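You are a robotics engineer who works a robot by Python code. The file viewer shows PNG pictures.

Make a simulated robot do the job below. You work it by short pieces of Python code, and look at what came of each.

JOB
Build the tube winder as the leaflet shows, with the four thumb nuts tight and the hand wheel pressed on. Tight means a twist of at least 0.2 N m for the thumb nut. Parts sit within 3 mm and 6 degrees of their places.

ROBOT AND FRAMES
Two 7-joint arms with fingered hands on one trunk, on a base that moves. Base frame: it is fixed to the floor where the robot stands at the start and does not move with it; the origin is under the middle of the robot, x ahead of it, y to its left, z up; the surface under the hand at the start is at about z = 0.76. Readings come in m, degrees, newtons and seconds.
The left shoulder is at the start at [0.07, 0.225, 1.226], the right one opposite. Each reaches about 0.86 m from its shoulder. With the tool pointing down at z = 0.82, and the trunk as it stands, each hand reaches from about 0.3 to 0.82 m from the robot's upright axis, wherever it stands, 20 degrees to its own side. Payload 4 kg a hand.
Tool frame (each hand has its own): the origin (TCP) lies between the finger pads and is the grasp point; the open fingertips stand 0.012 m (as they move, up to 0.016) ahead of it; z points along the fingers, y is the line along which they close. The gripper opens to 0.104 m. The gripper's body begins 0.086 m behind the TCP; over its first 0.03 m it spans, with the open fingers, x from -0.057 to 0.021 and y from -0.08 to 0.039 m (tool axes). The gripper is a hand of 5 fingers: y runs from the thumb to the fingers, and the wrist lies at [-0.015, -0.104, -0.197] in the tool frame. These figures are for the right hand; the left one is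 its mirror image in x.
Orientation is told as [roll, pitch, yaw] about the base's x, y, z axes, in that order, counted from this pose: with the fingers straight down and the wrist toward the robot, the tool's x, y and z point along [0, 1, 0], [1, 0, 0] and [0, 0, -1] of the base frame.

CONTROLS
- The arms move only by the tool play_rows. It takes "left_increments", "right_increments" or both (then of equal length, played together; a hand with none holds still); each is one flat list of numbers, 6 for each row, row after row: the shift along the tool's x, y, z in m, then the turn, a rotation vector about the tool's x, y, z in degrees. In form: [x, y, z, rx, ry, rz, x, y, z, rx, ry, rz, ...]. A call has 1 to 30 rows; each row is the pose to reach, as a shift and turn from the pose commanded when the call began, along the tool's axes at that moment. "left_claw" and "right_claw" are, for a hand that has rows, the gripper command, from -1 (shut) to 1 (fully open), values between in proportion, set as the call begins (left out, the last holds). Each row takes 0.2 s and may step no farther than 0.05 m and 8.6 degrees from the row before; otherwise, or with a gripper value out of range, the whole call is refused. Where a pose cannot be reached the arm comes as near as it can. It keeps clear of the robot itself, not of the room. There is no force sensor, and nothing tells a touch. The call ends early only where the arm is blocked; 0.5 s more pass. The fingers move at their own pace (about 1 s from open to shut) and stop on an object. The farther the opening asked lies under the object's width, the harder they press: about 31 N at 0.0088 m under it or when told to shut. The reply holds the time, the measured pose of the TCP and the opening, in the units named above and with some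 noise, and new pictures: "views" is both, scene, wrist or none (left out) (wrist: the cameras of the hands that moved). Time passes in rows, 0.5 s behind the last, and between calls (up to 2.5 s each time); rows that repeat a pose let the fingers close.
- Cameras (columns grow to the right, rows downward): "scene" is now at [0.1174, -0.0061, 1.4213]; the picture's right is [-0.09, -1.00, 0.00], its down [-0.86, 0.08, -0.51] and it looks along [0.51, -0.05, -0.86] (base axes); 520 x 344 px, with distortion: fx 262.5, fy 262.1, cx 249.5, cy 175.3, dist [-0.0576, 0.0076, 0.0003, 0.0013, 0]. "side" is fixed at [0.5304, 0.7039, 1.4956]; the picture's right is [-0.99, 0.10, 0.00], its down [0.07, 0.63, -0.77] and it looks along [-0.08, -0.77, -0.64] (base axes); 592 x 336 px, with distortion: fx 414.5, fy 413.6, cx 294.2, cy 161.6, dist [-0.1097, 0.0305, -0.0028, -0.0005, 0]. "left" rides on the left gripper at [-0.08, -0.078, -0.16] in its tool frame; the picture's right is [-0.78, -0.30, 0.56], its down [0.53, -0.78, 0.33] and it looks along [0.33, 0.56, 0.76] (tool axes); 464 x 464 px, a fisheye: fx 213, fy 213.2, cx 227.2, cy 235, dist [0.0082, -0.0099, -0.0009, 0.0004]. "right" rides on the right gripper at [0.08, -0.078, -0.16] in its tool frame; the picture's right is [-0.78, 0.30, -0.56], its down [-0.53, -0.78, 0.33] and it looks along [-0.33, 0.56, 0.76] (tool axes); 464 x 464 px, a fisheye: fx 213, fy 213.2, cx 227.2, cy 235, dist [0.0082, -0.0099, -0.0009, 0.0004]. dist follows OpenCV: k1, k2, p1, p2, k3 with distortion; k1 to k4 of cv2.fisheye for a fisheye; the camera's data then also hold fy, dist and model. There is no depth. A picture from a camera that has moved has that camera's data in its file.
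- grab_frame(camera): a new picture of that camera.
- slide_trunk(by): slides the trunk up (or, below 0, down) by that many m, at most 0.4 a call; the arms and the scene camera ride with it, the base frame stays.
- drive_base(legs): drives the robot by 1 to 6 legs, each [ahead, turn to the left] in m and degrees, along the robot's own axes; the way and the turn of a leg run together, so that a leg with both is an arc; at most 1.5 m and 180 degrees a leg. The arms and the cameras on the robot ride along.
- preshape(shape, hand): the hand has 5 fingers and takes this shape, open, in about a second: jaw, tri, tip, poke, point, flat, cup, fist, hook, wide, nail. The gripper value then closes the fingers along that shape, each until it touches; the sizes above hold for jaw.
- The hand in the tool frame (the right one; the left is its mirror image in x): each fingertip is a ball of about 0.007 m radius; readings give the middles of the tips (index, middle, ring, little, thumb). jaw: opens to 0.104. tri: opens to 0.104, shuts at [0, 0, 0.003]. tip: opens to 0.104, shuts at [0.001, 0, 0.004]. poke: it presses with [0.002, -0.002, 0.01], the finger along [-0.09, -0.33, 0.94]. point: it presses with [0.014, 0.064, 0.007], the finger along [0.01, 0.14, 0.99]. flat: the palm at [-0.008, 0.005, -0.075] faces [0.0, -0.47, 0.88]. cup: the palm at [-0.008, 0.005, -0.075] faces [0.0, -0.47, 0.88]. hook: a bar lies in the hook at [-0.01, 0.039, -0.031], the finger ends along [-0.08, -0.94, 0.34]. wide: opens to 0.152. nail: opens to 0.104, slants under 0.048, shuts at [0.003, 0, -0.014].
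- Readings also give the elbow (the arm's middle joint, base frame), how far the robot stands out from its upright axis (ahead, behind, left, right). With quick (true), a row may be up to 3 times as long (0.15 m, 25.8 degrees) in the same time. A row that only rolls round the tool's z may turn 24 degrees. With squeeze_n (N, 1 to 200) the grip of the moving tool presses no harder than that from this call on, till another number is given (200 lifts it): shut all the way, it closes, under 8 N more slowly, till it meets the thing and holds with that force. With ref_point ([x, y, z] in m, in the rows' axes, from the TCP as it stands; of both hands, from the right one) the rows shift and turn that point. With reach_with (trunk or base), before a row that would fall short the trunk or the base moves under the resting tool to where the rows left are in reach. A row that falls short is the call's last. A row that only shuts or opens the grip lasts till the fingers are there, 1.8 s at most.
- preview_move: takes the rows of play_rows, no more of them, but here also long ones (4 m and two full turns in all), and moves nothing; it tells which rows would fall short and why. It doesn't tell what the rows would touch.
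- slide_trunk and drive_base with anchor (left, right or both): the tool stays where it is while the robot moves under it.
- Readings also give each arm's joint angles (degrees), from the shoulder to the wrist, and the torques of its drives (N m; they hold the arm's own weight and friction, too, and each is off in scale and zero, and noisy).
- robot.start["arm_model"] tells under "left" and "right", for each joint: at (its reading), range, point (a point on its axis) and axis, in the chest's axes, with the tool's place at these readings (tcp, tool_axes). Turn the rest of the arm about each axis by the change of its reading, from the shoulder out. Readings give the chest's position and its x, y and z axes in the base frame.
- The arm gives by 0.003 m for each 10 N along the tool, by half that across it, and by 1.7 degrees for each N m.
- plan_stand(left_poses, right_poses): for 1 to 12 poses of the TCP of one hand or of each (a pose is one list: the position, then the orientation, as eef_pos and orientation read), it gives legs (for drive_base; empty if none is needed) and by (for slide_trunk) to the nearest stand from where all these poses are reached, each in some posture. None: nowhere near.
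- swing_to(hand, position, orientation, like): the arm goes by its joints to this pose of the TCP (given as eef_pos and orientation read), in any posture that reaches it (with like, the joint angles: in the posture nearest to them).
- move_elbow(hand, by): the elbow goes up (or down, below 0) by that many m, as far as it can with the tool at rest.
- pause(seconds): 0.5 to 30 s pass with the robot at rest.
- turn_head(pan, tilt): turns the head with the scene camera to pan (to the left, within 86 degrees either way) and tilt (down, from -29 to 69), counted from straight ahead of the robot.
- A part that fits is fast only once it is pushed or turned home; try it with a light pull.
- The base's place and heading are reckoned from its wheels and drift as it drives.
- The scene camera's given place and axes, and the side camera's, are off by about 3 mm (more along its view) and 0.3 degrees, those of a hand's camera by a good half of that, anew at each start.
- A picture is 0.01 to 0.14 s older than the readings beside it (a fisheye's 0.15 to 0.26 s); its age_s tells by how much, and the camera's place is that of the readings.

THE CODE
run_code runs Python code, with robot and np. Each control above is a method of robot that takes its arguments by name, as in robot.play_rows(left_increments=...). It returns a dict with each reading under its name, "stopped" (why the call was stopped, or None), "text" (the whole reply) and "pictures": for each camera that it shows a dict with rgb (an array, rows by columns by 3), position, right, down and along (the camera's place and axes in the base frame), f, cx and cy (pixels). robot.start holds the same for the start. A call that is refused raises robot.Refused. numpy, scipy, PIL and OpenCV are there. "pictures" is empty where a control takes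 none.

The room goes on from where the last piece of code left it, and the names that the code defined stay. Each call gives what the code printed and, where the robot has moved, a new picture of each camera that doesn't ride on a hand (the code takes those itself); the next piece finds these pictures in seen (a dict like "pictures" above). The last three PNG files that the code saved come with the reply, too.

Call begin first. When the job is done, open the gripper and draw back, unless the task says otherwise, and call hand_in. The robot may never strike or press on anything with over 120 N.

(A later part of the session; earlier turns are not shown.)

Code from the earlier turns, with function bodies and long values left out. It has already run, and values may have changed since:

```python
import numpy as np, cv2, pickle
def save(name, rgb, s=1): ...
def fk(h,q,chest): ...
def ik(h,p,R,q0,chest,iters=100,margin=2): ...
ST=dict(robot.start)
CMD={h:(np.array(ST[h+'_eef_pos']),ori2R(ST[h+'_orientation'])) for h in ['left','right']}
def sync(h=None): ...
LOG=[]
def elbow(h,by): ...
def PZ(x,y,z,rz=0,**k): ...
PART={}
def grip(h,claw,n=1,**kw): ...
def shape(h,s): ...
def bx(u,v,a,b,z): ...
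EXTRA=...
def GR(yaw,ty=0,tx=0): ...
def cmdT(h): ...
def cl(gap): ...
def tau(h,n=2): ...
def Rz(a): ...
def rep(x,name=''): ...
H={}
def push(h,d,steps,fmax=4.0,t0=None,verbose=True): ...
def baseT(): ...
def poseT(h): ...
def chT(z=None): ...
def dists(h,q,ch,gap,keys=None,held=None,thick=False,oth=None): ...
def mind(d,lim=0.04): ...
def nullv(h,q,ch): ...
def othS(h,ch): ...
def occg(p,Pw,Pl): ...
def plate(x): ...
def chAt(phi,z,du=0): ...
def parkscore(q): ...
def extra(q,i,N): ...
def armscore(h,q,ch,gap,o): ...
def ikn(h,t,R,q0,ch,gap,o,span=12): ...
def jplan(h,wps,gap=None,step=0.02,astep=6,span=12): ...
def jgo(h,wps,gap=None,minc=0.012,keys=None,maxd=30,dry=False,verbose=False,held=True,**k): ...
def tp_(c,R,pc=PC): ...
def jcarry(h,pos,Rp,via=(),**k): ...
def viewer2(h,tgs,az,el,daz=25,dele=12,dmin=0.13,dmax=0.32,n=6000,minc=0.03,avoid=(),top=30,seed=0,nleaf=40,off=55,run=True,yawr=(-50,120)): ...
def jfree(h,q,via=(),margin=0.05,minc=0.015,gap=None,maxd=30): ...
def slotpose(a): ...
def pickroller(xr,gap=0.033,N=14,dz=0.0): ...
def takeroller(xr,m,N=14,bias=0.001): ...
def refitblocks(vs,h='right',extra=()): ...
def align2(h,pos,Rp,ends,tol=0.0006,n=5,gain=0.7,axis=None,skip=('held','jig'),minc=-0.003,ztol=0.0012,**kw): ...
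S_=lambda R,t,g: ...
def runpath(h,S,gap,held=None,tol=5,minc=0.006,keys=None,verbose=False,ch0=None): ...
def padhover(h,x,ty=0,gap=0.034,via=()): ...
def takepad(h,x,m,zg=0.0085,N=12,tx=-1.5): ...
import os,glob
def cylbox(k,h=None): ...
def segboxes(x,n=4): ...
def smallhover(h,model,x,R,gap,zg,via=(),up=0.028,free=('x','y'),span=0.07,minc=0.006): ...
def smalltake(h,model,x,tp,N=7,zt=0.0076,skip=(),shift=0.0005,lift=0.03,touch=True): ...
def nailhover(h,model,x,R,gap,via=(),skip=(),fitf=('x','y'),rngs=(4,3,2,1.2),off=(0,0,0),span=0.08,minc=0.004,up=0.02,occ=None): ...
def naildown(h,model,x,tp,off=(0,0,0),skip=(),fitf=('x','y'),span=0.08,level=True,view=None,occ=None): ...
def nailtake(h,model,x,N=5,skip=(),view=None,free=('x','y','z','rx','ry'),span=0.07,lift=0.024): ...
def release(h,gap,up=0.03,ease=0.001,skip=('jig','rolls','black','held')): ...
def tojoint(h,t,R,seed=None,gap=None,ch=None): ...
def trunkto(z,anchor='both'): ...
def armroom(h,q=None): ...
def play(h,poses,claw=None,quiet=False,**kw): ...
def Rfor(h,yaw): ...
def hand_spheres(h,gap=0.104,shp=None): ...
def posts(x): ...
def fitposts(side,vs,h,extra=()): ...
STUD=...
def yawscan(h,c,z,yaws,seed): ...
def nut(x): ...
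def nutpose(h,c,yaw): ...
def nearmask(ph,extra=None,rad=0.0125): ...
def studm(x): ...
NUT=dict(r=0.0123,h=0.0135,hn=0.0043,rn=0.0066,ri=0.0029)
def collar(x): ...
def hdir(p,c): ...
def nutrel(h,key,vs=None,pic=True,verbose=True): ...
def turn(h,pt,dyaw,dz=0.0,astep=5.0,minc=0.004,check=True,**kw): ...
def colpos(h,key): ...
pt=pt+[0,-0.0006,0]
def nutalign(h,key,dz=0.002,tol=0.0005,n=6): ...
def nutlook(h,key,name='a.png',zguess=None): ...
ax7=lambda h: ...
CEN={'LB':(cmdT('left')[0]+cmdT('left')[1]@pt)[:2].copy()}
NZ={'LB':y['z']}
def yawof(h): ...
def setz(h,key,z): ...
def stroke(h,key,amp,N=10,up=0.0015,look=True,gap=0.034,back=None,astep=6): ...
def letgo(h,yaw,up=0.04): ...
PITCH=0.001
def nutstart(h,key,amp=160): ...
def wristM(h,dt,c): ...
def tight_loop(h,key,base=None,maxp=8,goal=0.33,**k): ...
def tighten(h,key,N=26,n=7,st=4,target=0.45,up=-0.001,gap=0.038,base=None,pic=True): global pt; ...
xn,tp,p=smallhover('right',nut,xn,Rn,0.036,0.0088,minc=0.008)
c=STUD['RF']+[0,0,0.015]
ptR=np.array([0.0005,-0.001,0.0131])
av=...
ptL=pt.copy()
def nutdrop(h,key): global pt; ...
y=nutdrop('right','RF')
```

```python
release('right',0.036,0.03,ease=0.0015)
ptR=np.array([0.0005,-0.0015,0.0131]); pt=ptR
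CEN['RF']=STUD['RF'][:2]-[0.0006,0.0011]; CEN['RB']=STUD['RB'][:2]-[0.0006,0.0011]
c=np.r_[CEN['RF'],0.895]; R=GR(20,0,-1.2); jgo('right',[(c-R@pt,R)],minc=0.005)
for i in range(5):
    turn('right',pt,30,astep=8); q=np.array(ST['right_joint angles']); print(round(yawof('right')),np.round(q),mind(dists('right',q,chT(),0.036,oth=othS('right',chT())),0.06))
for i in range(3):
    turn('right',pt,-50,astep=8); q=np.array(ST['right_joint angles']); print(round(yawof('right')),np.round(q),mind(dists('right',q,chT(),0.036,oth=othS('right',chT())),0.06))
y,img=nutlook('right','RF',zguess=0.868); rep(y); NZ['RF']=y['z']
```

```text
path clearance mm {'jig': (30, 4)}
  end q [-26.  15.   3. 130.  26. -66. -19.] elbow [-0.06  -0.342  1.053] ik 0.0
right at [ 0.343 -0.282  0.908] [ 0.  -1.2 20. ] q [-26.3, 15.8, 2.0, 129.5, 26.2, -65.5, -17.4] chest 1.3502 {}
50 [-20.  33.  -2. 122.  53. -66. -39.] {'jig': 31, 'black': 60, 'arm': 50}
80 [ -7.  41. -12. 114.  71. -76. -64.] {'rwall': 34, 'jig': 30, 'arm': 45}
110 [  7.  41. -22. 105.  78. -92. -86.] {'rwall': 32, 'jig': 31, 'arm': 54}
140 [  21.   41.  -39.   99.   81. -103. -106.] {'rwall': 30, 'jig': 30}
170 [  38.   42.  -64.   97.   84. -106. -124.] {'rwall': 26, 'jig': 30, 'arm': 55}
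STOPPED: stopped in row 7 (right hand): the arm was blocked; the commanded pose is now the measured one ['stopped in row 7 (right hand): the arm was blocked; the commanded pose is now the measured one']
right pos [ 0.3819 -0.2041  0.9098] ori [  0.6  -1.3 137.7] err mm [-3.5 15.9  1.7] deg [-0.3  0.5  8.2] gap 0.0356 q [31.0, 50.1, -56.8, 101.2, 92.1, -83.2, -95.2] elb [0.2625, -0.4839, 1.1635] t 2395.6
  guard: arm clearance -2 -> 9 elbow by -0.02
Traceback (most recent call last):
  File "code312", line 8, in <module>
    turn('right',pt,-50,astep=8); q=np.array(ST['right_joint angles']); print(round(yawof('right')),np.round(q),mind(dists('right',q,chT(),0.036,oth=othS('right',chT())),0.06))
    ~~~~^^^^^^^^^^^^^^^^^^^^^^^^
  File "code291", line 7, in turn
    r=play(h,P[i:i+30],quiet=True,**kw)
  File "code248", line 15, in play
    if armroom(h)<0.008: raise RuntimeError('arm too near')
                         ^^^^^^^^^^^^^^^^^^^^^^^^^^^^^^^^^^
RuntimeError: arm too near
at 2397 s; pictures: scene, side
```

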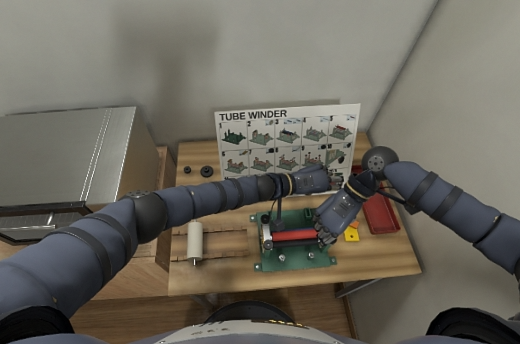

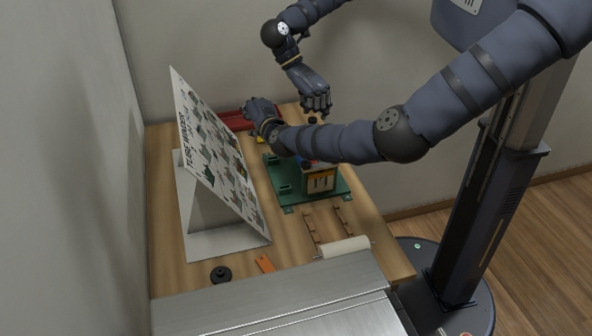

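```python
sync('right'); q=np.array(ST['right_joint angles']); print(q,poseT('right'),ST['right_joint torques'],mind(dists('right',q,chT(),0.036,oth=othS('right',chT())),0.06))
print(LOG[-1][1],LOG[-1][5]); print(baseT())
t,R=cmdT('right'); ch=chT(); qq=q.copy(); nv=nullv('right',qq,ch); 
if armroom('right',ik('right',t,R,qq+nv*4,ch)[0])<armroom('right',qq): nv=-nv
for k in range(8):
    n2=nullv('right',qq,ch); nv=n2*np.sign(n2@nv); qq,e=ik('right',t,R,qq+nv*5,ch,margin=2); print(np.round(qq),round(e,4),round(armroom('right',qq)*1000),np.round(fk('right',qq,ch)[2][3],3))
```

```text
[ 28.5  48.9 -53.1 101.2  90.6 -85.3 -95.1] (array([ 0.341, -0.265,  0.908]), array([  0.5,  -1.7, 128.1])) [11.6, 7.54, 5.17, 3.35, 0.86, -0.11, -0.34] {'rwall': -1, 'jig': 27}
[38.4, 41.6, -63.8, 97.2, 83.7, -105.5, -123.6] [31.0, 50.1, -56.8, 101.2, 92.1, -83.2, -95.2]
(np.float64(0.01710574457474551), np.float64(-0.04008551313523717), np.float64(-4.751607090932889))
[ 26.  47. -50. 101.  89. -87. -95.] 0.0 4 [ 0.165 -0.51   1.145]
[ 24.  46. -46. 101.  87. -89. -95.] 0.0 10 [ 0.16  -0.504  1.137]
[ 22.  45. -43. 101.  86. -92. -95.] 0.0 16 [ 0.156 -0.498  1.129]
[ 20.  43. -40. 101.  84. -94. -95.] 0.0 23 [ 0.151 -0.491  1.12 ]
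[ 18.  41. -37. 101.  82. -96. -96.] 0.0 30 [ 0.147 -0.484  1.112]
[ 17.  39. -34. 101.  80. -99. -96.] 0.0 38 [ 0.143 -0.476  1.104]
[  15.   37.  -31.  101.   78. -101.  -96.] 0.0 46 [ 0.139 -0.468  1.096]
[  14.   35.  -28.  101.   76. -103.  -97.] 0.0 56 [ 0.135 -0.458  1.088]
at 2397 s; pictures: none, as the robot has not moved
```

```python
elbow('right',-0.06); sync('right')
print(ST['right_joint angles'],poseT('right'),ST['right_joint torques'],round(armroom('right')*1000))
t,R=cmdT('right'); jgo('right',[(t+[0,0,0.03],R),(t+[0.02,-0.03,0.06],GR(80)),tp_([0.42,-0.38,0.97],GR(30,0,-10))],minc=0.012,step=0.03,astep=8,maxd=15)
print(round(armroom('right')*1000))
y,img=nutlook('right','RF',zguess=0.868); rep(y); NZ['RF']=y['z']
```

```text
right pos [ 0.3826 -0.2071  0.9091] ori [  0.3  -1.6 137.8] err mm [-0.1 -2.5  0.6] deg [ 0.1 -0.2  0.1] gap 0.0356 q [14.5, 37.4, -29.8, 101.2, 78.1, -101.5, -96.8] elb [0.2148, -0.4398, 1.0948] t 2397.6
{'rwall': 0.047, 'jig': 0.026, 'black': 0.063, 'arm': 0.062}
[14.5, 37.4, -29.8, 101.2, 78.1, -101.5, -96.8] (array([ 0.341, -0.267,  0.909]), array([  0.3,  -1.6, 128.2])) [10.63, 4.4, 3.46, 3.94, 0.82, -0.12, -0.34] 47
path clearance mm {'jig': (26, 0)}
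  end q [ -9.  19.  22. 117.  55. -78. -41.] elbow [ 0.029 -0.381  1.041] ik 0.0
right at [ 0.419 -0.38   0.973] [ -0. -10.  30.] q [-10.1, 21.0, 20.7, 117.7, 55.6, -76.8, -39.6] chest 1.3487 {}
92
 at [ 343.04 -279.61  868.6 ] rpy [-0.51  0.04 -0.  ]
at 2403 s; pictures: scene, side, a.png
```

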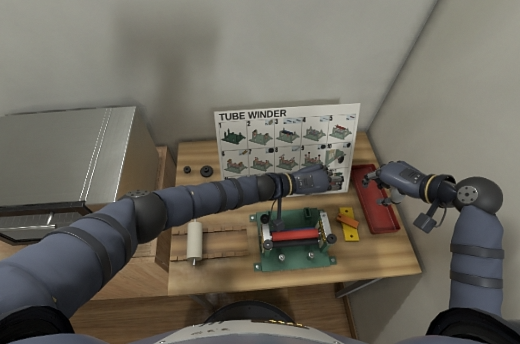

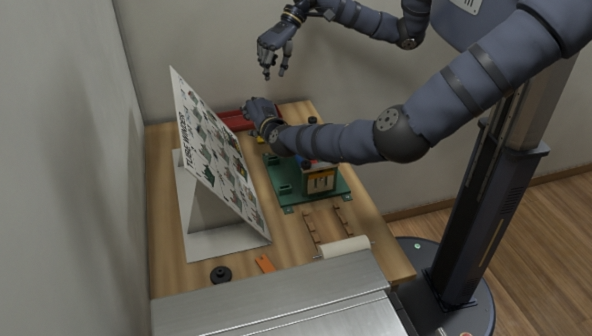

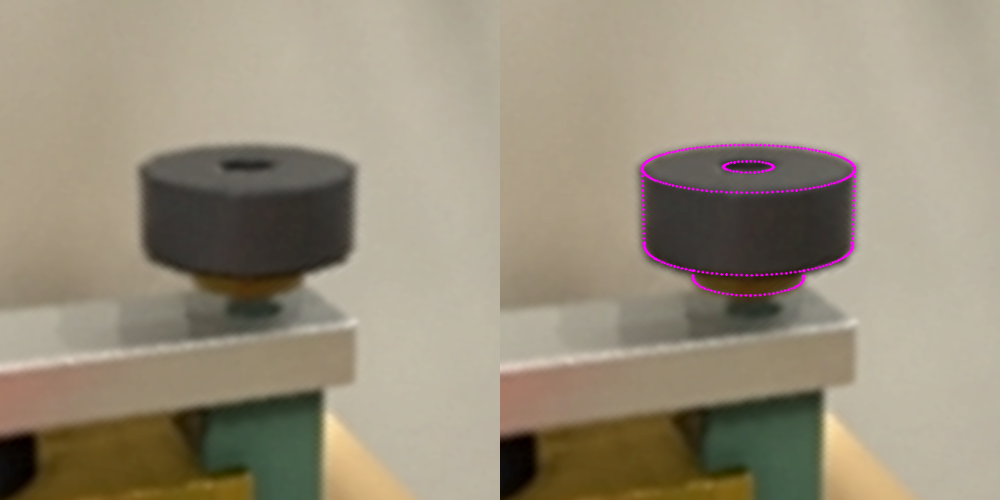

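```python
EXTRA['jig'].append(bx(STUD['RF'][0],STUD['RF'][1],0.0123,0.0123,0.882))
qL=tojoint('left',*tp_([0.52,0.10,0.92],GR(-10)),seed=[2,10,-11,109,12,-72,-1]); jfree('left',qL)
shape('left','tip'); grip('left',cl(0.037),1,quiet=True)
n=PART['nut3'][1]
for z in (1.35,1.30):
  ch=chT(z)
  for ty in (0,8):
    for yaw in (-20,-8,4,16):
        t,R=tp_([n['x'],n['y'],0.7698],GR(yaw,ty)); q,e=ik('left',t,R,[15,0,-3,60,-10,-48,20],ch,margin=6)
        if e<1e-3:
            for _ in range(4): q,e=ikn('left',t,R,q,ch,0.036,othS('left',ch))
        print(z,ty,yaw,round(e,4),np.round(q),mind({k:v for k,v in dists('left',q,ch,0.036).items() if k not in('table','nut3')},0.05))
```

```text
left ik 0.0 [  1.   7.  -9. 112.   4. -76.   7.] {}
path clearance mm {'jig': (20, 0)}
  dt 0.9 chest 1.3491 elbow mm 22 err [-0.4 -0.  -0. ] {}
left at [0.52  0.1   0.924] [  0.  -0. -10.] q [2.1, 10.9, -12.0, 112.1, 5.5, -75.0, 10.5] chest 1.3491 {}
1.35 0 -20 0.0 [ 30.  -5.  22.  47.   9. -44. -42.] {'oven': 24, 'wheel': 34, 'self': 36}
1.35 0 -8 0.0 [ 28.  -9.  24.  51.  -4. -40. -25.] {'oven': 44, 'wheel': 40, 'self': 22}
1.35 0 4 0.0 [ 26.  -5.  11.  51. -13. -39.   5.] {'leaf': 30, 'wheel': 39, 'self': 28}
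1.35 0 16 0.0 [ 26.  -4.   2.  50. -23. -43.  32.] {'leaf': 7, 'wheel': 34, 'self': 33}
1.35 8 -20 0.0 [ 27.  -8.  20.  51.  -1. -40. -37.] {'wheel': 33, 'self': 24}
1.35 8 -8 0.0 [ 26.  -4.   7.  51. -11. -39.  -7.] {'leaf': 36, 'wheel': 40, 'self': 31}
1.35 8 4 0.0 [ 27.  -3.  -2.  50. -22. -42.  20.] {'leaf': 10, 'wheel': 38, 'self': 36}
1.35 8 16 0.0 [ 29.  -1.  -9.  46. -28. -48.  42.] {'leaf': -14, 'wheel': 32, 'self': 41}
1.3 0 -20 0.0 [ 28.  -8.  22.  61.   6. -54. -39.] {'oven': 24, 'wheel': 34, 'self': 25}
1.3 0 -8 0.0 [ 25.  -8.  17.  64.  -3. -51. -20.] {'oven': 44, 'wheel': 40, 'self': 20}
1.3 0 4 0.0 [ 23.  -5.   8.  64. -11. -50.   5.] {'leaf': 30, 'wheel': 39, 'self': 25}
1.3 0 16 0.0 [ 24.  -2.  -1.  63. -19. -53.  29.] {'leaf': 7, 'wheel': 34, 'self': 34}
1.3 8 -20 0.0 [ 24.  -7.  14.  64.  -0. -50. -32.] {'wheel': 33, 'self': 23}
1.3 8 -8 0.0 [ 23.  -4.   5.  64.  -9. -50.  -7.] {'leaf': 36, 'wheel': 40, 'self': 29}
1.3 8 4 0.0 [ 24.  -2.  -2.  63. -18. -53.  15.] {'leaf': 10, 'wheel': 38, 'self': 34}
1.3 8 16 0.0 [ 26.  -2.  -8.  59. -25. -58.  34.] {'leaf': -14, 'wheel': 32, 'self': 37}
at 2411 s; pictures: scene, side
```

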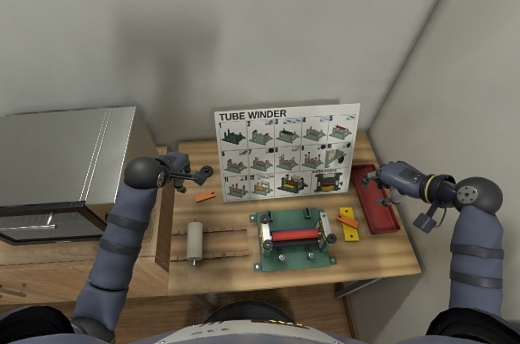

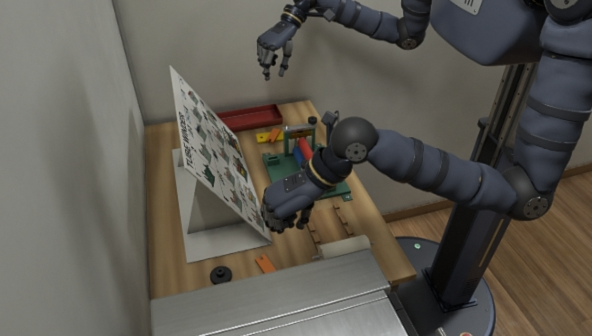

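```python
def swivscan(h,t,R,seed,ch=None,gap=0.036,n=14):
    ch=ch or chT(); q,e=ik(h,t,R,seed,ch,margin=4); out=[]
    for sg in (1,-1):
        qq=q.copy(); nv=nullv(h,qq,ch)*sg
        for k in range(n):
            d=dists(h,qq,ch,gap,keys=('oven','rwall','back','leaf','jig','rolls')); s=d.pop('self').min(); out.append((int(qq[2]),round(min(v[-14:].min() for v in d.values())*1000),round(s*1000)))
            n2=nullv(h,qq,ch); nv=n2*np.sign(n2@nv); qq,e=ik(h,t,R,qq+nv*12,ch,margin=4)
            if e>1e-3: break
    print('(q3, room, self)',sorted(set(out)))
for yaw,ty in ((3,2),(-3,7),(8,0)):
    swivscan('left',*tp_([n['x'],n['y'],0.7698],GR(yaw,ty)),[26,-5,5,51,-13,-39,5],n=8)
```

```text
(q3, room, self) [(-54, 10, 109), (-45, 9, 99), (-36, 12, 89), (-27, 18, 78), (-18, 27, 67), (-9, 37, 55), (-1, 49, 43), (7, 59, 31), (15, 68, 21), (24, 74, 12), (33, 79, 5), (42, 82, 0), (44, 83, 0)]
(q3, room, self) [(-57, 14, 109), (-48, 13, 101), (-39, 15, 91), (-30, 20, 80), (-21, 28, 69), (-13, 38, 57), (-4, 49, 45), (4, 61, 33), (12, 70, 22), (21, 78, 13), (30, 83, 5), (38, 87, 0), (42, 88, -1)]
(q3, room, self) [(-51, 10, 106), (-42, 11, 96), (-33, 15, 86), (-25, 22, 75), (-16, 31, 63), (-7, 42, 51), (0, 53, 39), (9, 63, 28), (17, 72, 17), (26, 78, 9), (35, 82, 2), (43, 85, -1), (44, 85, -1)]
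at 2411 s; pictures: none, as the robot has not moved
```

```python
xn=PZ(n['x'],n['y'],0.761,**NUT)
xn,tp,p=smallhover('left',nut,xn,GR(-2,6),0.037,0.0088,minc=0.008); os.replace('a.png','b.png')
y=smalltake('left',nut,xn,tp,N=7,zt=0.0086,skip=('nut3',),touch=False,shift=0.0018); EXTRA.pop('nut3'); print(H['left'][2][0],armroom('left'))
```

```text
path clearance mm {'table': (29, 7), 'leaf': (39, 7), 'nut3': (23, 7), 'self': (32, 7)}
  end q [ 24.  -3.   3.  59. -12. -46.   4.] elbow [0.258 0.152 1.057] ik 0.0
  dt 1.3 chest 1.3491 elbow mm 47 err [ 1.4 -0.   0.5] {}
  dt 1.5 chest 1.3506 elbow mm 30 err [-0.2 -1.8  0.4] {'nut3': 23}
left at [0.667 0.132 0.801] [ 6. -0. -2.] q [24.5, 2.9, -8.1, 58.7, -7.2, -47.2, 12.0] chest 1.3506 {'nut3': 23}
loc left 0 med 0 d [0. 0. 0.] [0. 0. 0.] tool-cmd(T) mm [-0.12 -0.02 -0.09] [ 0.07 -0.08  0.05]
[[692.2 131.8 797.3]
 [640.3 133.1 798.1]]
fit n 88 med 0.14 x=664.84(0.25) y=131.35(0.24)
loc left 0 med 0 d [0. 0. 0.] [0. 0. 0.] tool-cmd(T) mm [ 0.76 -2.23  0.57] [-0.05 -0.01 -0.05]
fit n 66 med 0.15 x=665.04(0.33) y=130.18(0.26)
miss [-0.7  1.1 -0.7] [[693.5 128.4 773.2]
 [641.6 129.7 773.3]]
left pos [0.6392 0.2404 0.7734] ori [ 6.  -0.9  7.4] err mm [ 1.3 -0.1  0.9] deg [-0.  -0.  -0.2] gap 0.0164 q [25.5, 3.0, -9.8, 51.9, -8.4, -40.6, 15.1] elb [0.2377, 0.2233, 1.0576] t 2420.7
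loc left 0 med 0 d [0. 0. 0.] [0. 0. 0.] tool-cmd(T) mm [-0.38 -1.67  1.78] [ 0.01 -0.17 -0.07]
fit n 42 med 0.15 x=666.33(0.46) y=130.59(0.32)
[[681.7 128.2 769.8]
 [649.  131.1 771.1]]
loc left 0 med 0 d [0. 0. 0.] [0. 0. 0.] tool-cmd(T) mm [-0.55 -0.01  1.05] [ 0.06 -0.03  0.06]
gap 0.0164
[-0.0007 -0.0005  0.0133] 0.03454851414862567
at 2424 s; pictures: scene, side, b.png, a.png
```

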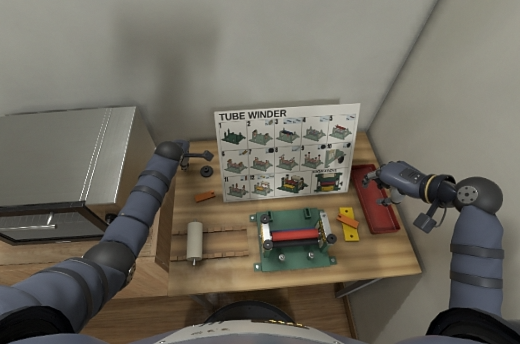

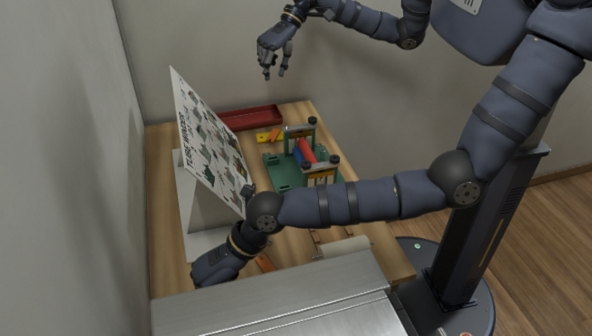

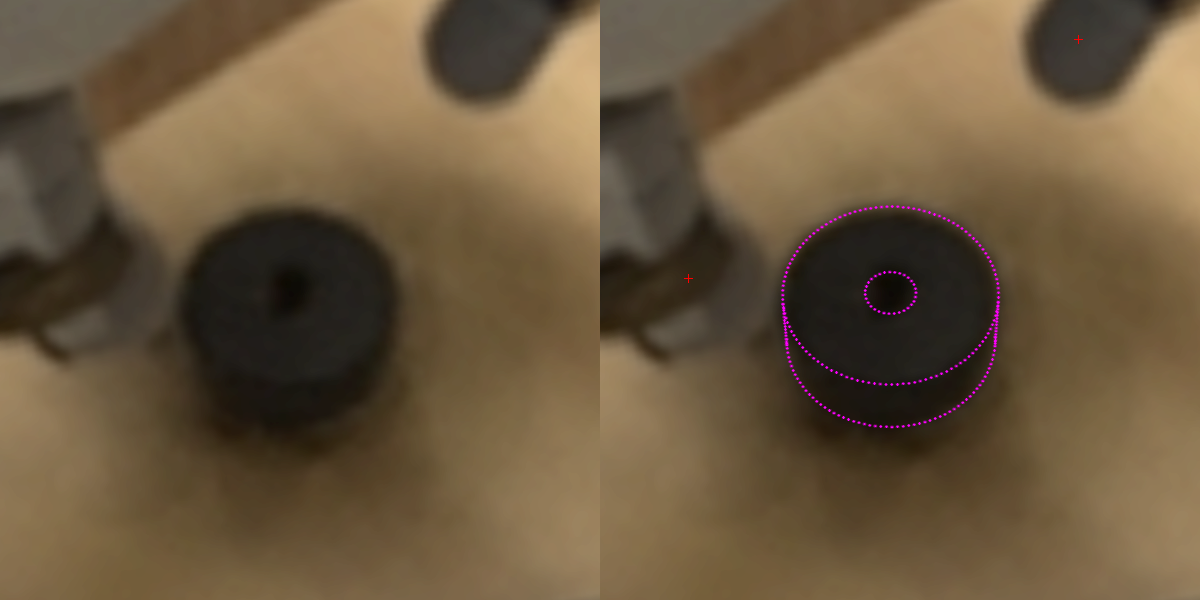

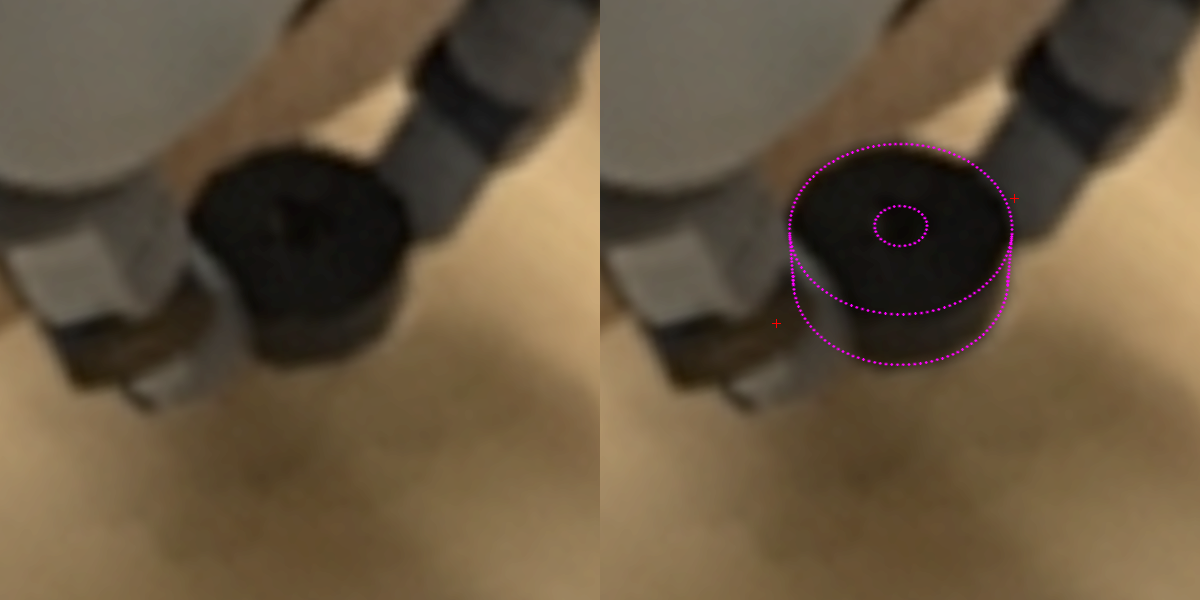

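```python
c=STUD['RB']+[0,0,0.015]
jgo('left',[nutpose('left',[0.62,0.125,0.86],-5)[0],nutpose('left',[0.50,0.08,0.91],-25)[0],nutpose('left',[0.42,-0.10,0.93],-50)[0],nutpose('left',c+[0,0,0.035],-50)[0],nutpose('left',c,-50)[0]],step=0.03,astep=8,minc=0.008)
pt=ptL; av=[(STUD['RB']-[0,0,0.01]-GR(a)@ptL,GR(a)) for a in (-135,-110,-80,-45,-55)]
q=viewer2('right',[STUD['RB']+[0,0,-0.004],STUD['RB']+[0,0,0.006]],-125,10,daz=15,dele=8,dmax=0.30,avoid=av,n=14000,minc=0.03)
print(armroom('right'))
d,vs=nutrel('left','RB')
```

```text
path clearance mm {'table': (28, 0), 'oven': (35, 0), 'jig': (15, 23), 'self': (32, 2), 'arm': (28, 22)}
  end q [ 47.  -6. -91.  81.  15. -64.  49.] elbow [0.34  0.107 1.127] ik 0.0
  dt 1.4 chest 1.3488 elbow mm 30 err [0.6 0.1 0.9] {}
  dt 1.6 chest 1.349 elbow mm 27 err [-0.7 -1.  -1.2] {}
left at [ 0.414 -0.281  0.902] [  6.  -1. -50.] q [44.3, -6.0, -87.7, 80.4, 13.4, -64.5, 45.7] chest 1.35 {'jig': 14}
viewer d 0.132 az -127 el 13 at [ 0.531 -0.375  0.865] [-17. -45.  42.] [  1.  36. -19.  70. -21.  35.  40.]
path clearance mm {'leaf': (38, 22), 'arm': (34, 0)}
right at [ 0.531 -0.375  0.865] [-16.7 -44.8  41.6] q [0.8, 37.1, -20.0, 70.0, -19.7, 34.6, 38.7] chest 1.3499 {}
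0.046961418775232674
  sideways mm [ 0.1  -0.16] cross 0.78 nut-stud [-0.28 -0.11 15.78] pred [ 0.1  0.1 15. ] bar [ 0.5 -0.1] stud [-0.2  0.1]
at 2438 s; pictures: scene, side, a.png
```

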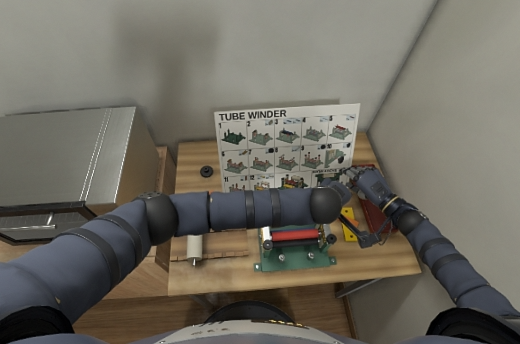

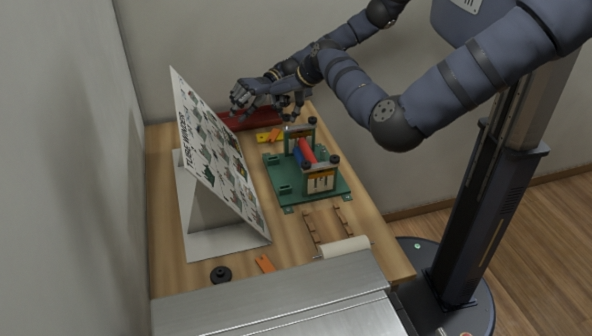

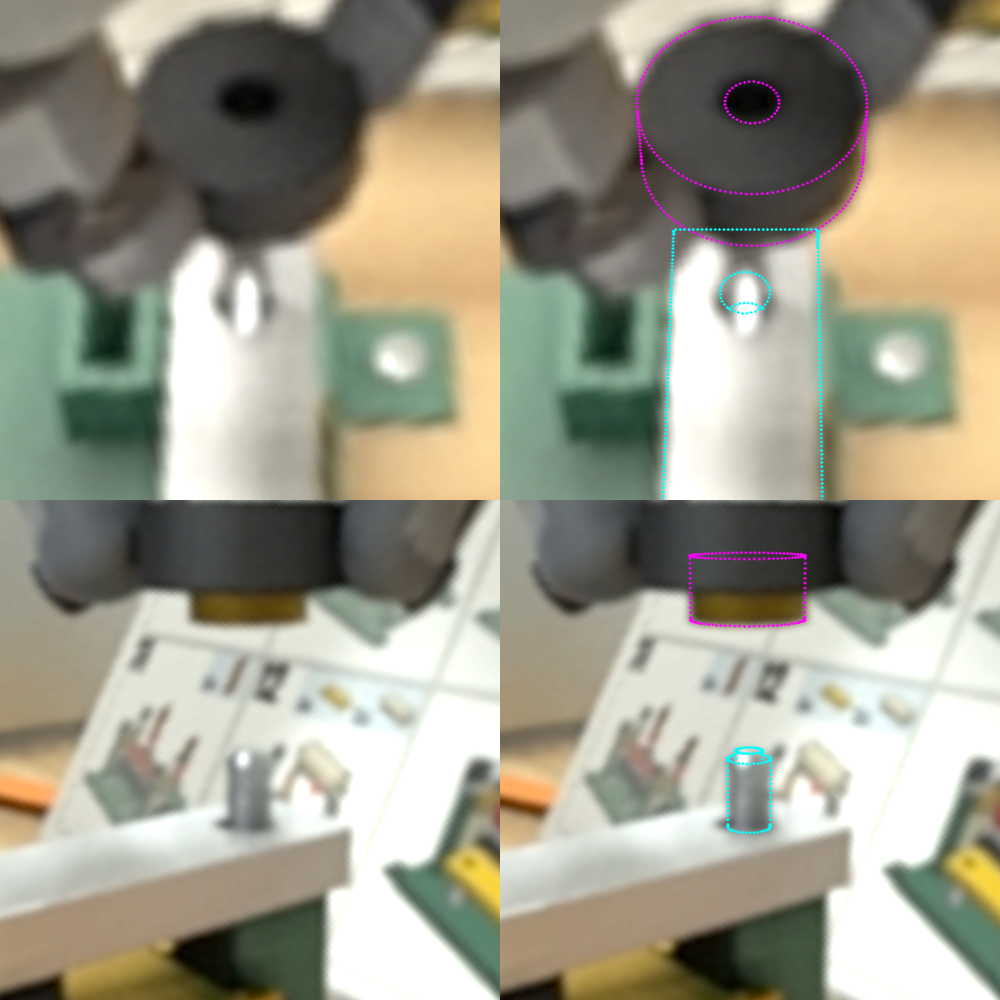

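```python
y=nutdrop('left','RB'); assert y['z']<0.870
release('left',0.036,0.03,ease=0.001); pt=ptL
EXTRA['jig'].append(bx(STUD['RB'][0],STUD['RB'][1],0.0123,0.0123,0.882))
CEN['RB']=STUD['RB'][:2]-[0.0002,0.0003]; CEN['RF']=STUD['RF'][:2]-[0.0002,0.0003]
c=np.r_[CEN['RB'],0.895]; R=GR(-45,0,-1.8); jgo('left',[(c-R@pt,R)],minc=0.005)
def rehearse(h,angs):
    for a in angs:
        t,R=cmdT(h); cc=t+R@pt; R2=Rz(a)@R; q,e=ik(h,cc-R2@pt,R2,ST[h+'_joint angles'],chT(),margin=3); d=mind(dists(h,q,chT(),0.036,oth=othS(h,chT())),0.06)
        if e>1e-3 or min([v for k,v in d.items() if k not in('jig','black')]+[99])<20: print('not going',e,d); return
        turn(h,pt,a,astep=8); q=np.array(ST[h+'_joint angles']); print(round(yawof(h)),np.round(q),mind(dists(h,q,chT(),0.036,oth=othS(h,chT())),0.06),ST['chest position'][2])
rehearse('left',[-20,-20,-20,-15,-10,20,20,20,25])
```

```text
sideways mm [-0.04  0.18] cross 0.78 nut-stud [ 0.26  0.04 15.81] pred [ 0.2  0.2 14.9] bar [ 0.4 -0.1] stud [-0.2  0.1]
  sideways mm [-0.09 -0.03] cross 0.78 nut-stud [0.03 0.09 1.76] pred [0.2 0.4 1. ] bar [0.7 0.1] stud [-0.1  0.1]
  1.0 mm F [ 0.5 -0.5 -0.7] lag [-0.4 -0.3  0.3] gap 0.0162
  2.0 mm F [ 0.5 -0.5 -0.5] lag [-1.7 -1.4 -0.1] gap 0.0162
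  3.0 mm F [ 0.6 -1.4 -2.5] lag [-0.5 -1.2  0.6] gap 0.0162
 at [ 413.79 -281.05  872.45] rpy [-0.48  0.22 -0.  ]
Traceback (most recent call last):
  File "code319", line 1, in <module>
    y=nutdrop('left','RB'); assert y['z']<0.870
                                   ^^^^^^^^^^^^
AssertionError
at 2446 s; pictures: scene, side, a.png
```

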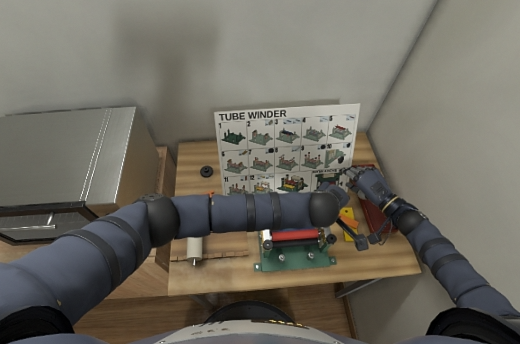

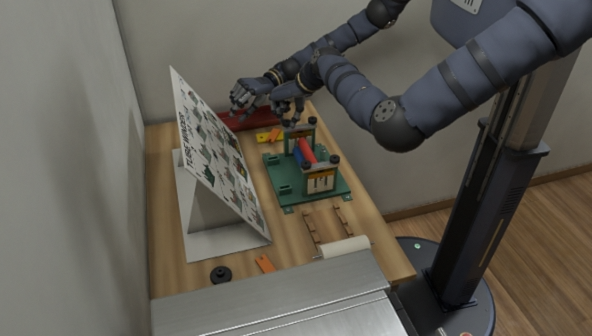

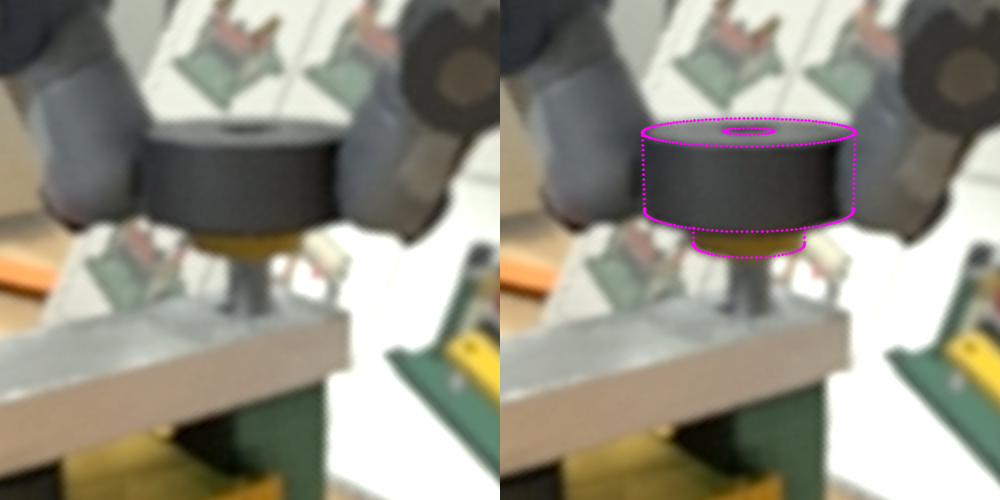

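```python
t0=tau('left',2)
print(push('left',[0,0,-1],[0.001,0.001,0.001,0.001,0.0007,0.0007,0.0007],fmax=2.0,t0=t0))
y,img=nutlook('left','RB'); rep(y); NZ['RB']=y['z']
```

```text
1.0 mm F [ 0.3 -0.3 -0.6] lag [ 0.  -0.5  1.3] gap 0.0162
  2.0 mm F [-0.  -1.1 -0.6] lag [-0.7 -1.2 -0. ] gap 0.0162
  3.0 mm F [-0.3 -0.7  0.1] lag [-0.7 -1.2  1. ] gap 0.0162
  4.0 mm F [ 0.1 -2.  -0.3] lag [-0.9 -1.   0.1] gap 0.0162
  4.7 mm F [ 0.4 -1.5 -0.3] lag [-0.8 -1.   0.6] gap 0.0162
  5.4 mm F [ 0.2 -1.4 -3.1] lag [-0.7 -0.9  1. ] gap 0.0162
(False, 0.0054)
 at [ 413.88 -281.02  868.63] rpy [ 0.07 -0.21 -0.  ]
at 2454 s; pictures: scene, side, a.png
```

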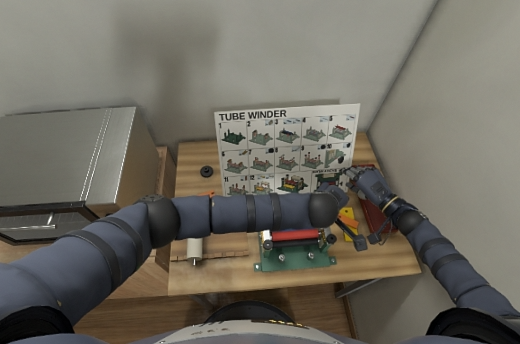

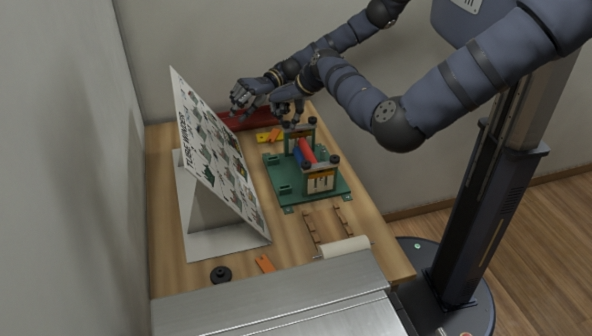

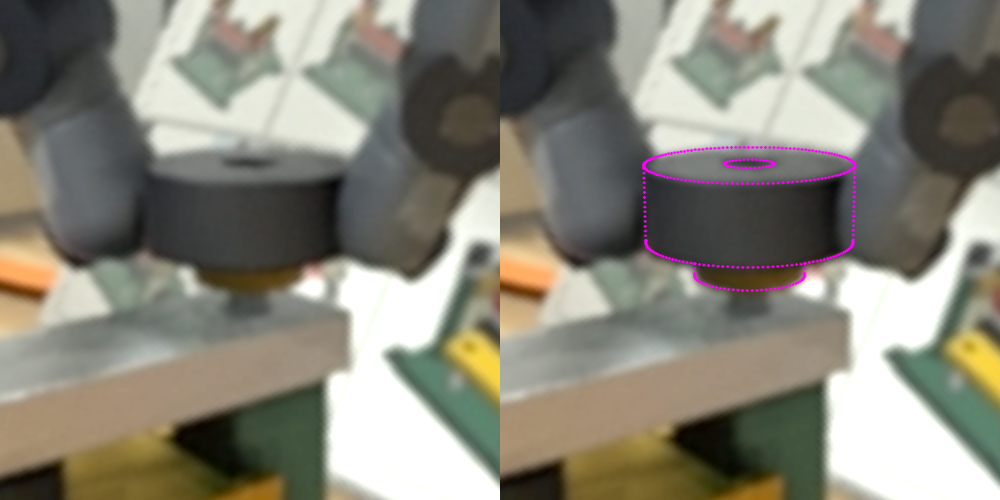

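```python
release('left',0.036,0.03,ease=0.001); pt=ptL
EXTRA['jig'].append(bx(STUD['RB'][0],STUD['RB'][1],0.0123,0.0123,0.882))
CEN['RB']=STUD['RB'][:2]-[0.0002,0.0003]; CEN['RF']=STUD['RF'][:2]-[0.0002,0.0003]
c=np.r_[CEN['RB'],0.897]; R=GR(-45,0,-1.8); jgo('left',[(c-R@pt,R)],minc=0.005)
def rehearse(h,angs):
    for a in angs:
        t,R=cmdT(h); cc=t+R@pt; R2=Rz(a)@R; q,e=ik(h,cc-R2@pt,R2,ST[h+'_joint angles'],chT(),margin=3); d=mind(dists(h,q,chT(),0.036,oth=othS(h,chT())),0.06)
        if e>1e-3 or min([v for k,v in d.items() if k not in('jig','black')]+[99])<20: print('not going',e,d); return
        turn(h,pt,a,astep=8); q=np.array(ST[h+'_joint angles']); print(round(yawof(h)),np.round(q),mind(dists(h,q,chT(),0.036,oth=othS(h,chT())),0.06),ST['chest position'][2])
rehearse('left',[-20,-20,-20,-15,-10,20,20,20,25])
```

```text
path clearance mm {'jig': (18, 1)}
  end q [ 46.  -4. -88.  82.  16. -63.  54.] elbow [0.339 0.117 1.124] ik 0.0
left at [ 0.416 -0.282  0.91 ] [ -0.   -1.8 -45. ] q [47.8, -4.3, -90.0, 82.3, 16.8, -63.1, 55.5] chest 1.3499 {'jig': 18}
-65 [ 54.  -1. -94.  81.  33. -49.  35.] {'jig': 20, 'arm': 54} 1.3503
-85 [ 61.  -2. -98.  75.  60. -38.   4.] {'jig': 20, 'arm': 56} 1.3503
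-105 [ 57.  -4. -90.  66.  82. -46. -39.] {'jig': 20, 'arm': 50} 1.3498
-120 [ 57.  -9. -86.  56.  92. -56. -62.] {'jig': 19, 'self': 55, 'arm': 47} 1.3499
-130 [ 57. -13. -84.  47.  96. -64. -76.] {'jig': 17, 'self': 45, 'arm': 46} 1.3492
-110 [ 57.  -6. -89.  63.  86. -49. -46.] {'jig': 19, 'arm': 49} 1.3492
-90 [ 55.  -2. -90.  74.  63. -43. -11.] {'jig': 20, 'arm': 56} 1.3493
-70 [ 49.  -1. -87.  80.  36. -50.  21.] {'jig': 19, 'arm': 56} 1.3493
-45 [ 44.  -4. -86.  82.  14. -64.  51.] {'jig': 19, 'self': 43, 'arm': 51} 1.35
at 2467 s; pictures: scene, side
```

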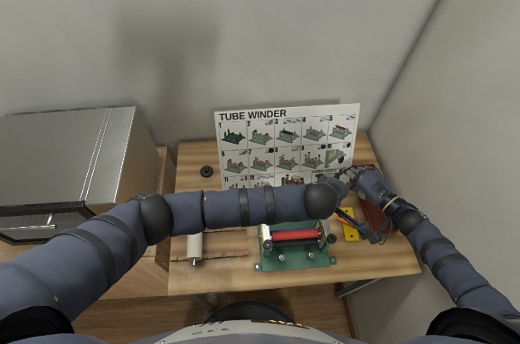

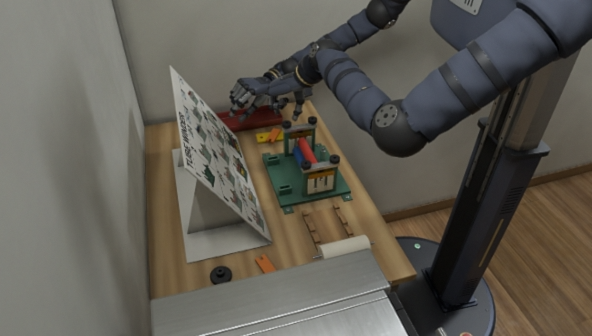

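```python
def stroke2(h,key,amp,N=10,up=0.0003,press=0.0,gap=0.035,look=True):
    setz(h,key,NZ[key]+up); grip(h,-1,1,squeeze_n=N,quiet=True)
    if press: play(h,[(CMD[h][0]-[0,0,press],CMD[h][1])],quiet=True)
    ok=turn(h,pt,-amp,dz=-PITCH*amp/360,astep=6); tq=ST[h+'_joint torques']; g=ST[h+'_finger_gap']
    assert ok
    grip(h,cl(gap),1,quiet=True); assert turn(h,pt,amp,dz=press,astep=8)
    zp=NZ[key]-PITCH*amp/360; img=None
    if look:
        y,img=nutlook(h,key,None,zp); print(key,'z',round(y['z']*1000,2),'dz',round((y['z']-NZ[key])*1000,2),'gap',g,'tq',tq[4:],'t',ST['time']); NZ[key]=y['z']
    else: NZ[key]=zp
    return img,g,tq
imgs=[stroke2('left','RB',85,press=0.0015)[0] for i in range(4)]
save('a.png',np.vstack(imgs[-2:]))
```

```text
RB z 868.35 dz -0.29 gap 0.018 tq [0.81, 0.14, -0.01] t 2480.8
RB z 868.05 dz -0.3 gap 0.0182 tq [0.68, 0.3, -0.1] t 2491.9
RB z 867.8 dz -0.25 gap 0.0205 tq [1.36, -0.35, 0.08] t 2502.7
RB z 867.56 dz -0.24 gap 0.019 tq [1.0, -1.09, 0.2] t 2513.8
at 2514 s; pictures: scene, side, a.png
```

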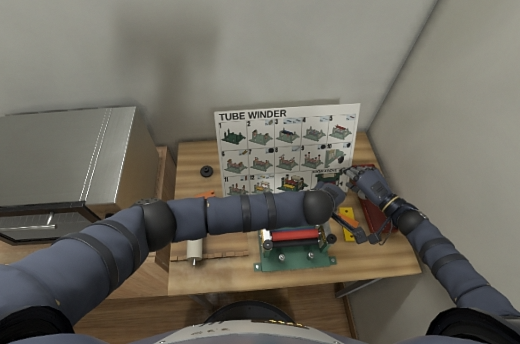

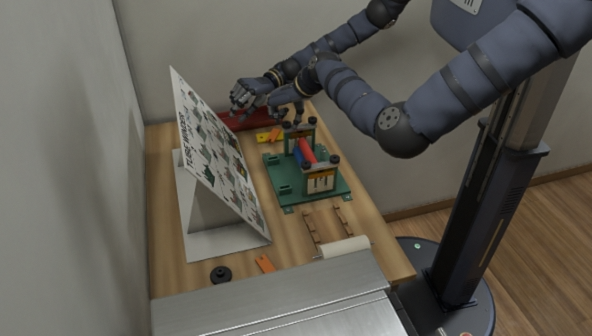

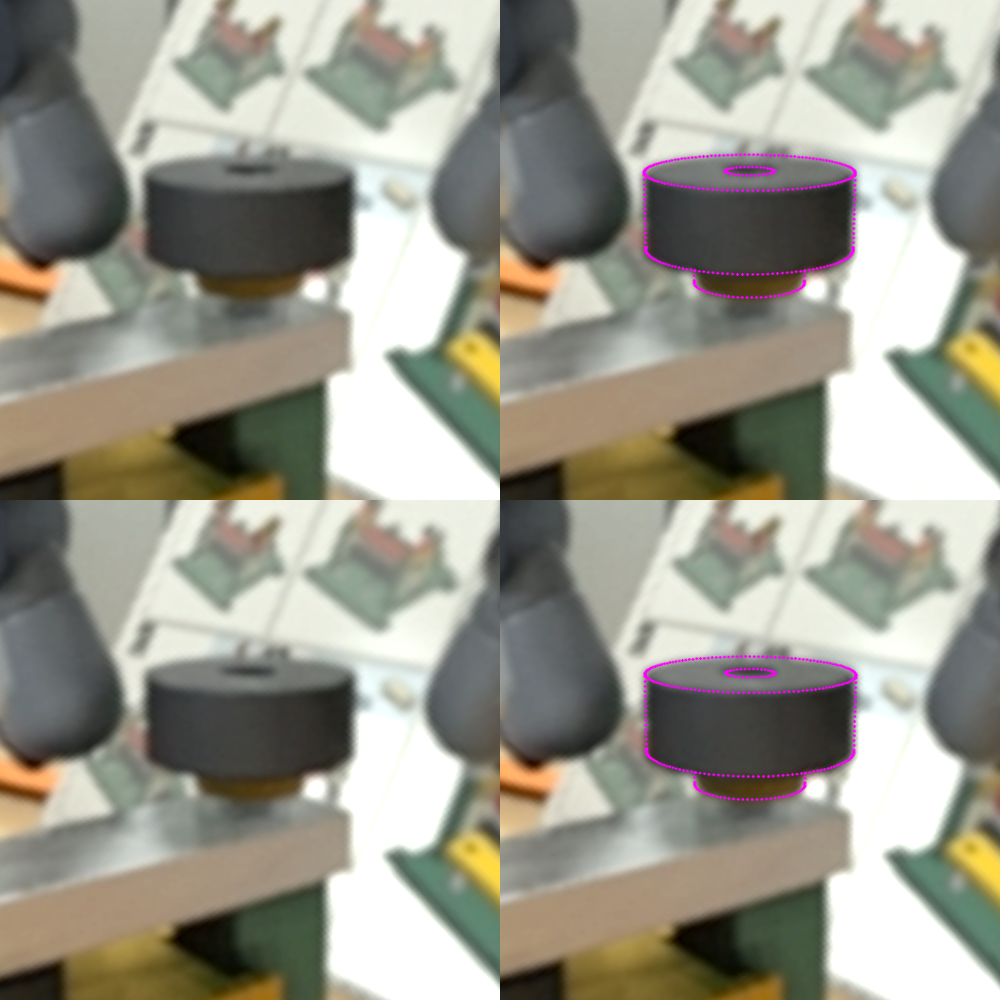

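```python
def rundown(h,key,amp,zstop=0.86415,nmax=20):
    zs=[NZ[key]]; imgs=[]
    while NZ[key]>zstop and len(imgs)<nmax:
        img,g,tq=stroke2(h,key,amp,up=0.0003 if NZ[key]>0.866 else 0.0); imgs.append(img); zs.append(NZ[key])
        if len(zs)>2 and zs[-3]-zs[-1]<0.0002: print('stalled'); break
        if g<0.014: print('slipped'); break
    save('a.png',np.vstack(imgs[-2:]))
rundown('left','RB',85)
```

```text
RB z 867.34 dz -0.22 gap 0.0212 tq [0.84, 0.18, 0.08] t 2523.9
RB z 867.06 dz -0.28 gap 0.0208 tq [1.3, -0.36, 0.11] t 2534.1
RB z 866.86 dz -0.19 gap 0.0192 tq [0.56, 0.12, 0.0] t 2544.1
RB z 866.68 dz -0.19 gap 0.0215 tq [1.1, -0.52, 0.07] t 2554.5
RB z 866.4 dz -0.28 gap 0.0227 tq [0.81, -0.15, 0.0] t 2564.6
RB z 866.17 dz -0.24 gap 0.0231 tq [1.4, -0.34, 0.13] t 2574.4
RB z 865.92 dz -0.24 gap 0.0197 tq [0.77, -0.3, 0.12] t 2584.9
RB z 865.75 dz -0.17 gap 0.0164 tq [1.13, -0.2, 0.09] t 2595.2
RB z 865.5 dz -0.25 gap 0.0177 tq [0.87, -0.24, 0.07] t 2605.8
RB z 865.29 dz -0.21 gap 0.0179 tq [1.39, -0.33, 0.13] t 2615.7
RB z 865.09 dz -0.2 gap 0.0164 tq [0.89, -0.08, -0.02] t 2625.7
RB z 864.87 dz -0.22 gap 0.0191 tq [1.02, -0.85, 0.06] t 2635.8
RB z 864.73 dz -0.14 gap 0.0191 tq [1.04, 0.16, -0.04] t 2646.1
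RB z 864.69 dz -0.04 gap 0.0193 tq [1.17, 0.17, -0.23] t 2656.6
stalled
at 2657 s; pictures: scene, side, a.png
```

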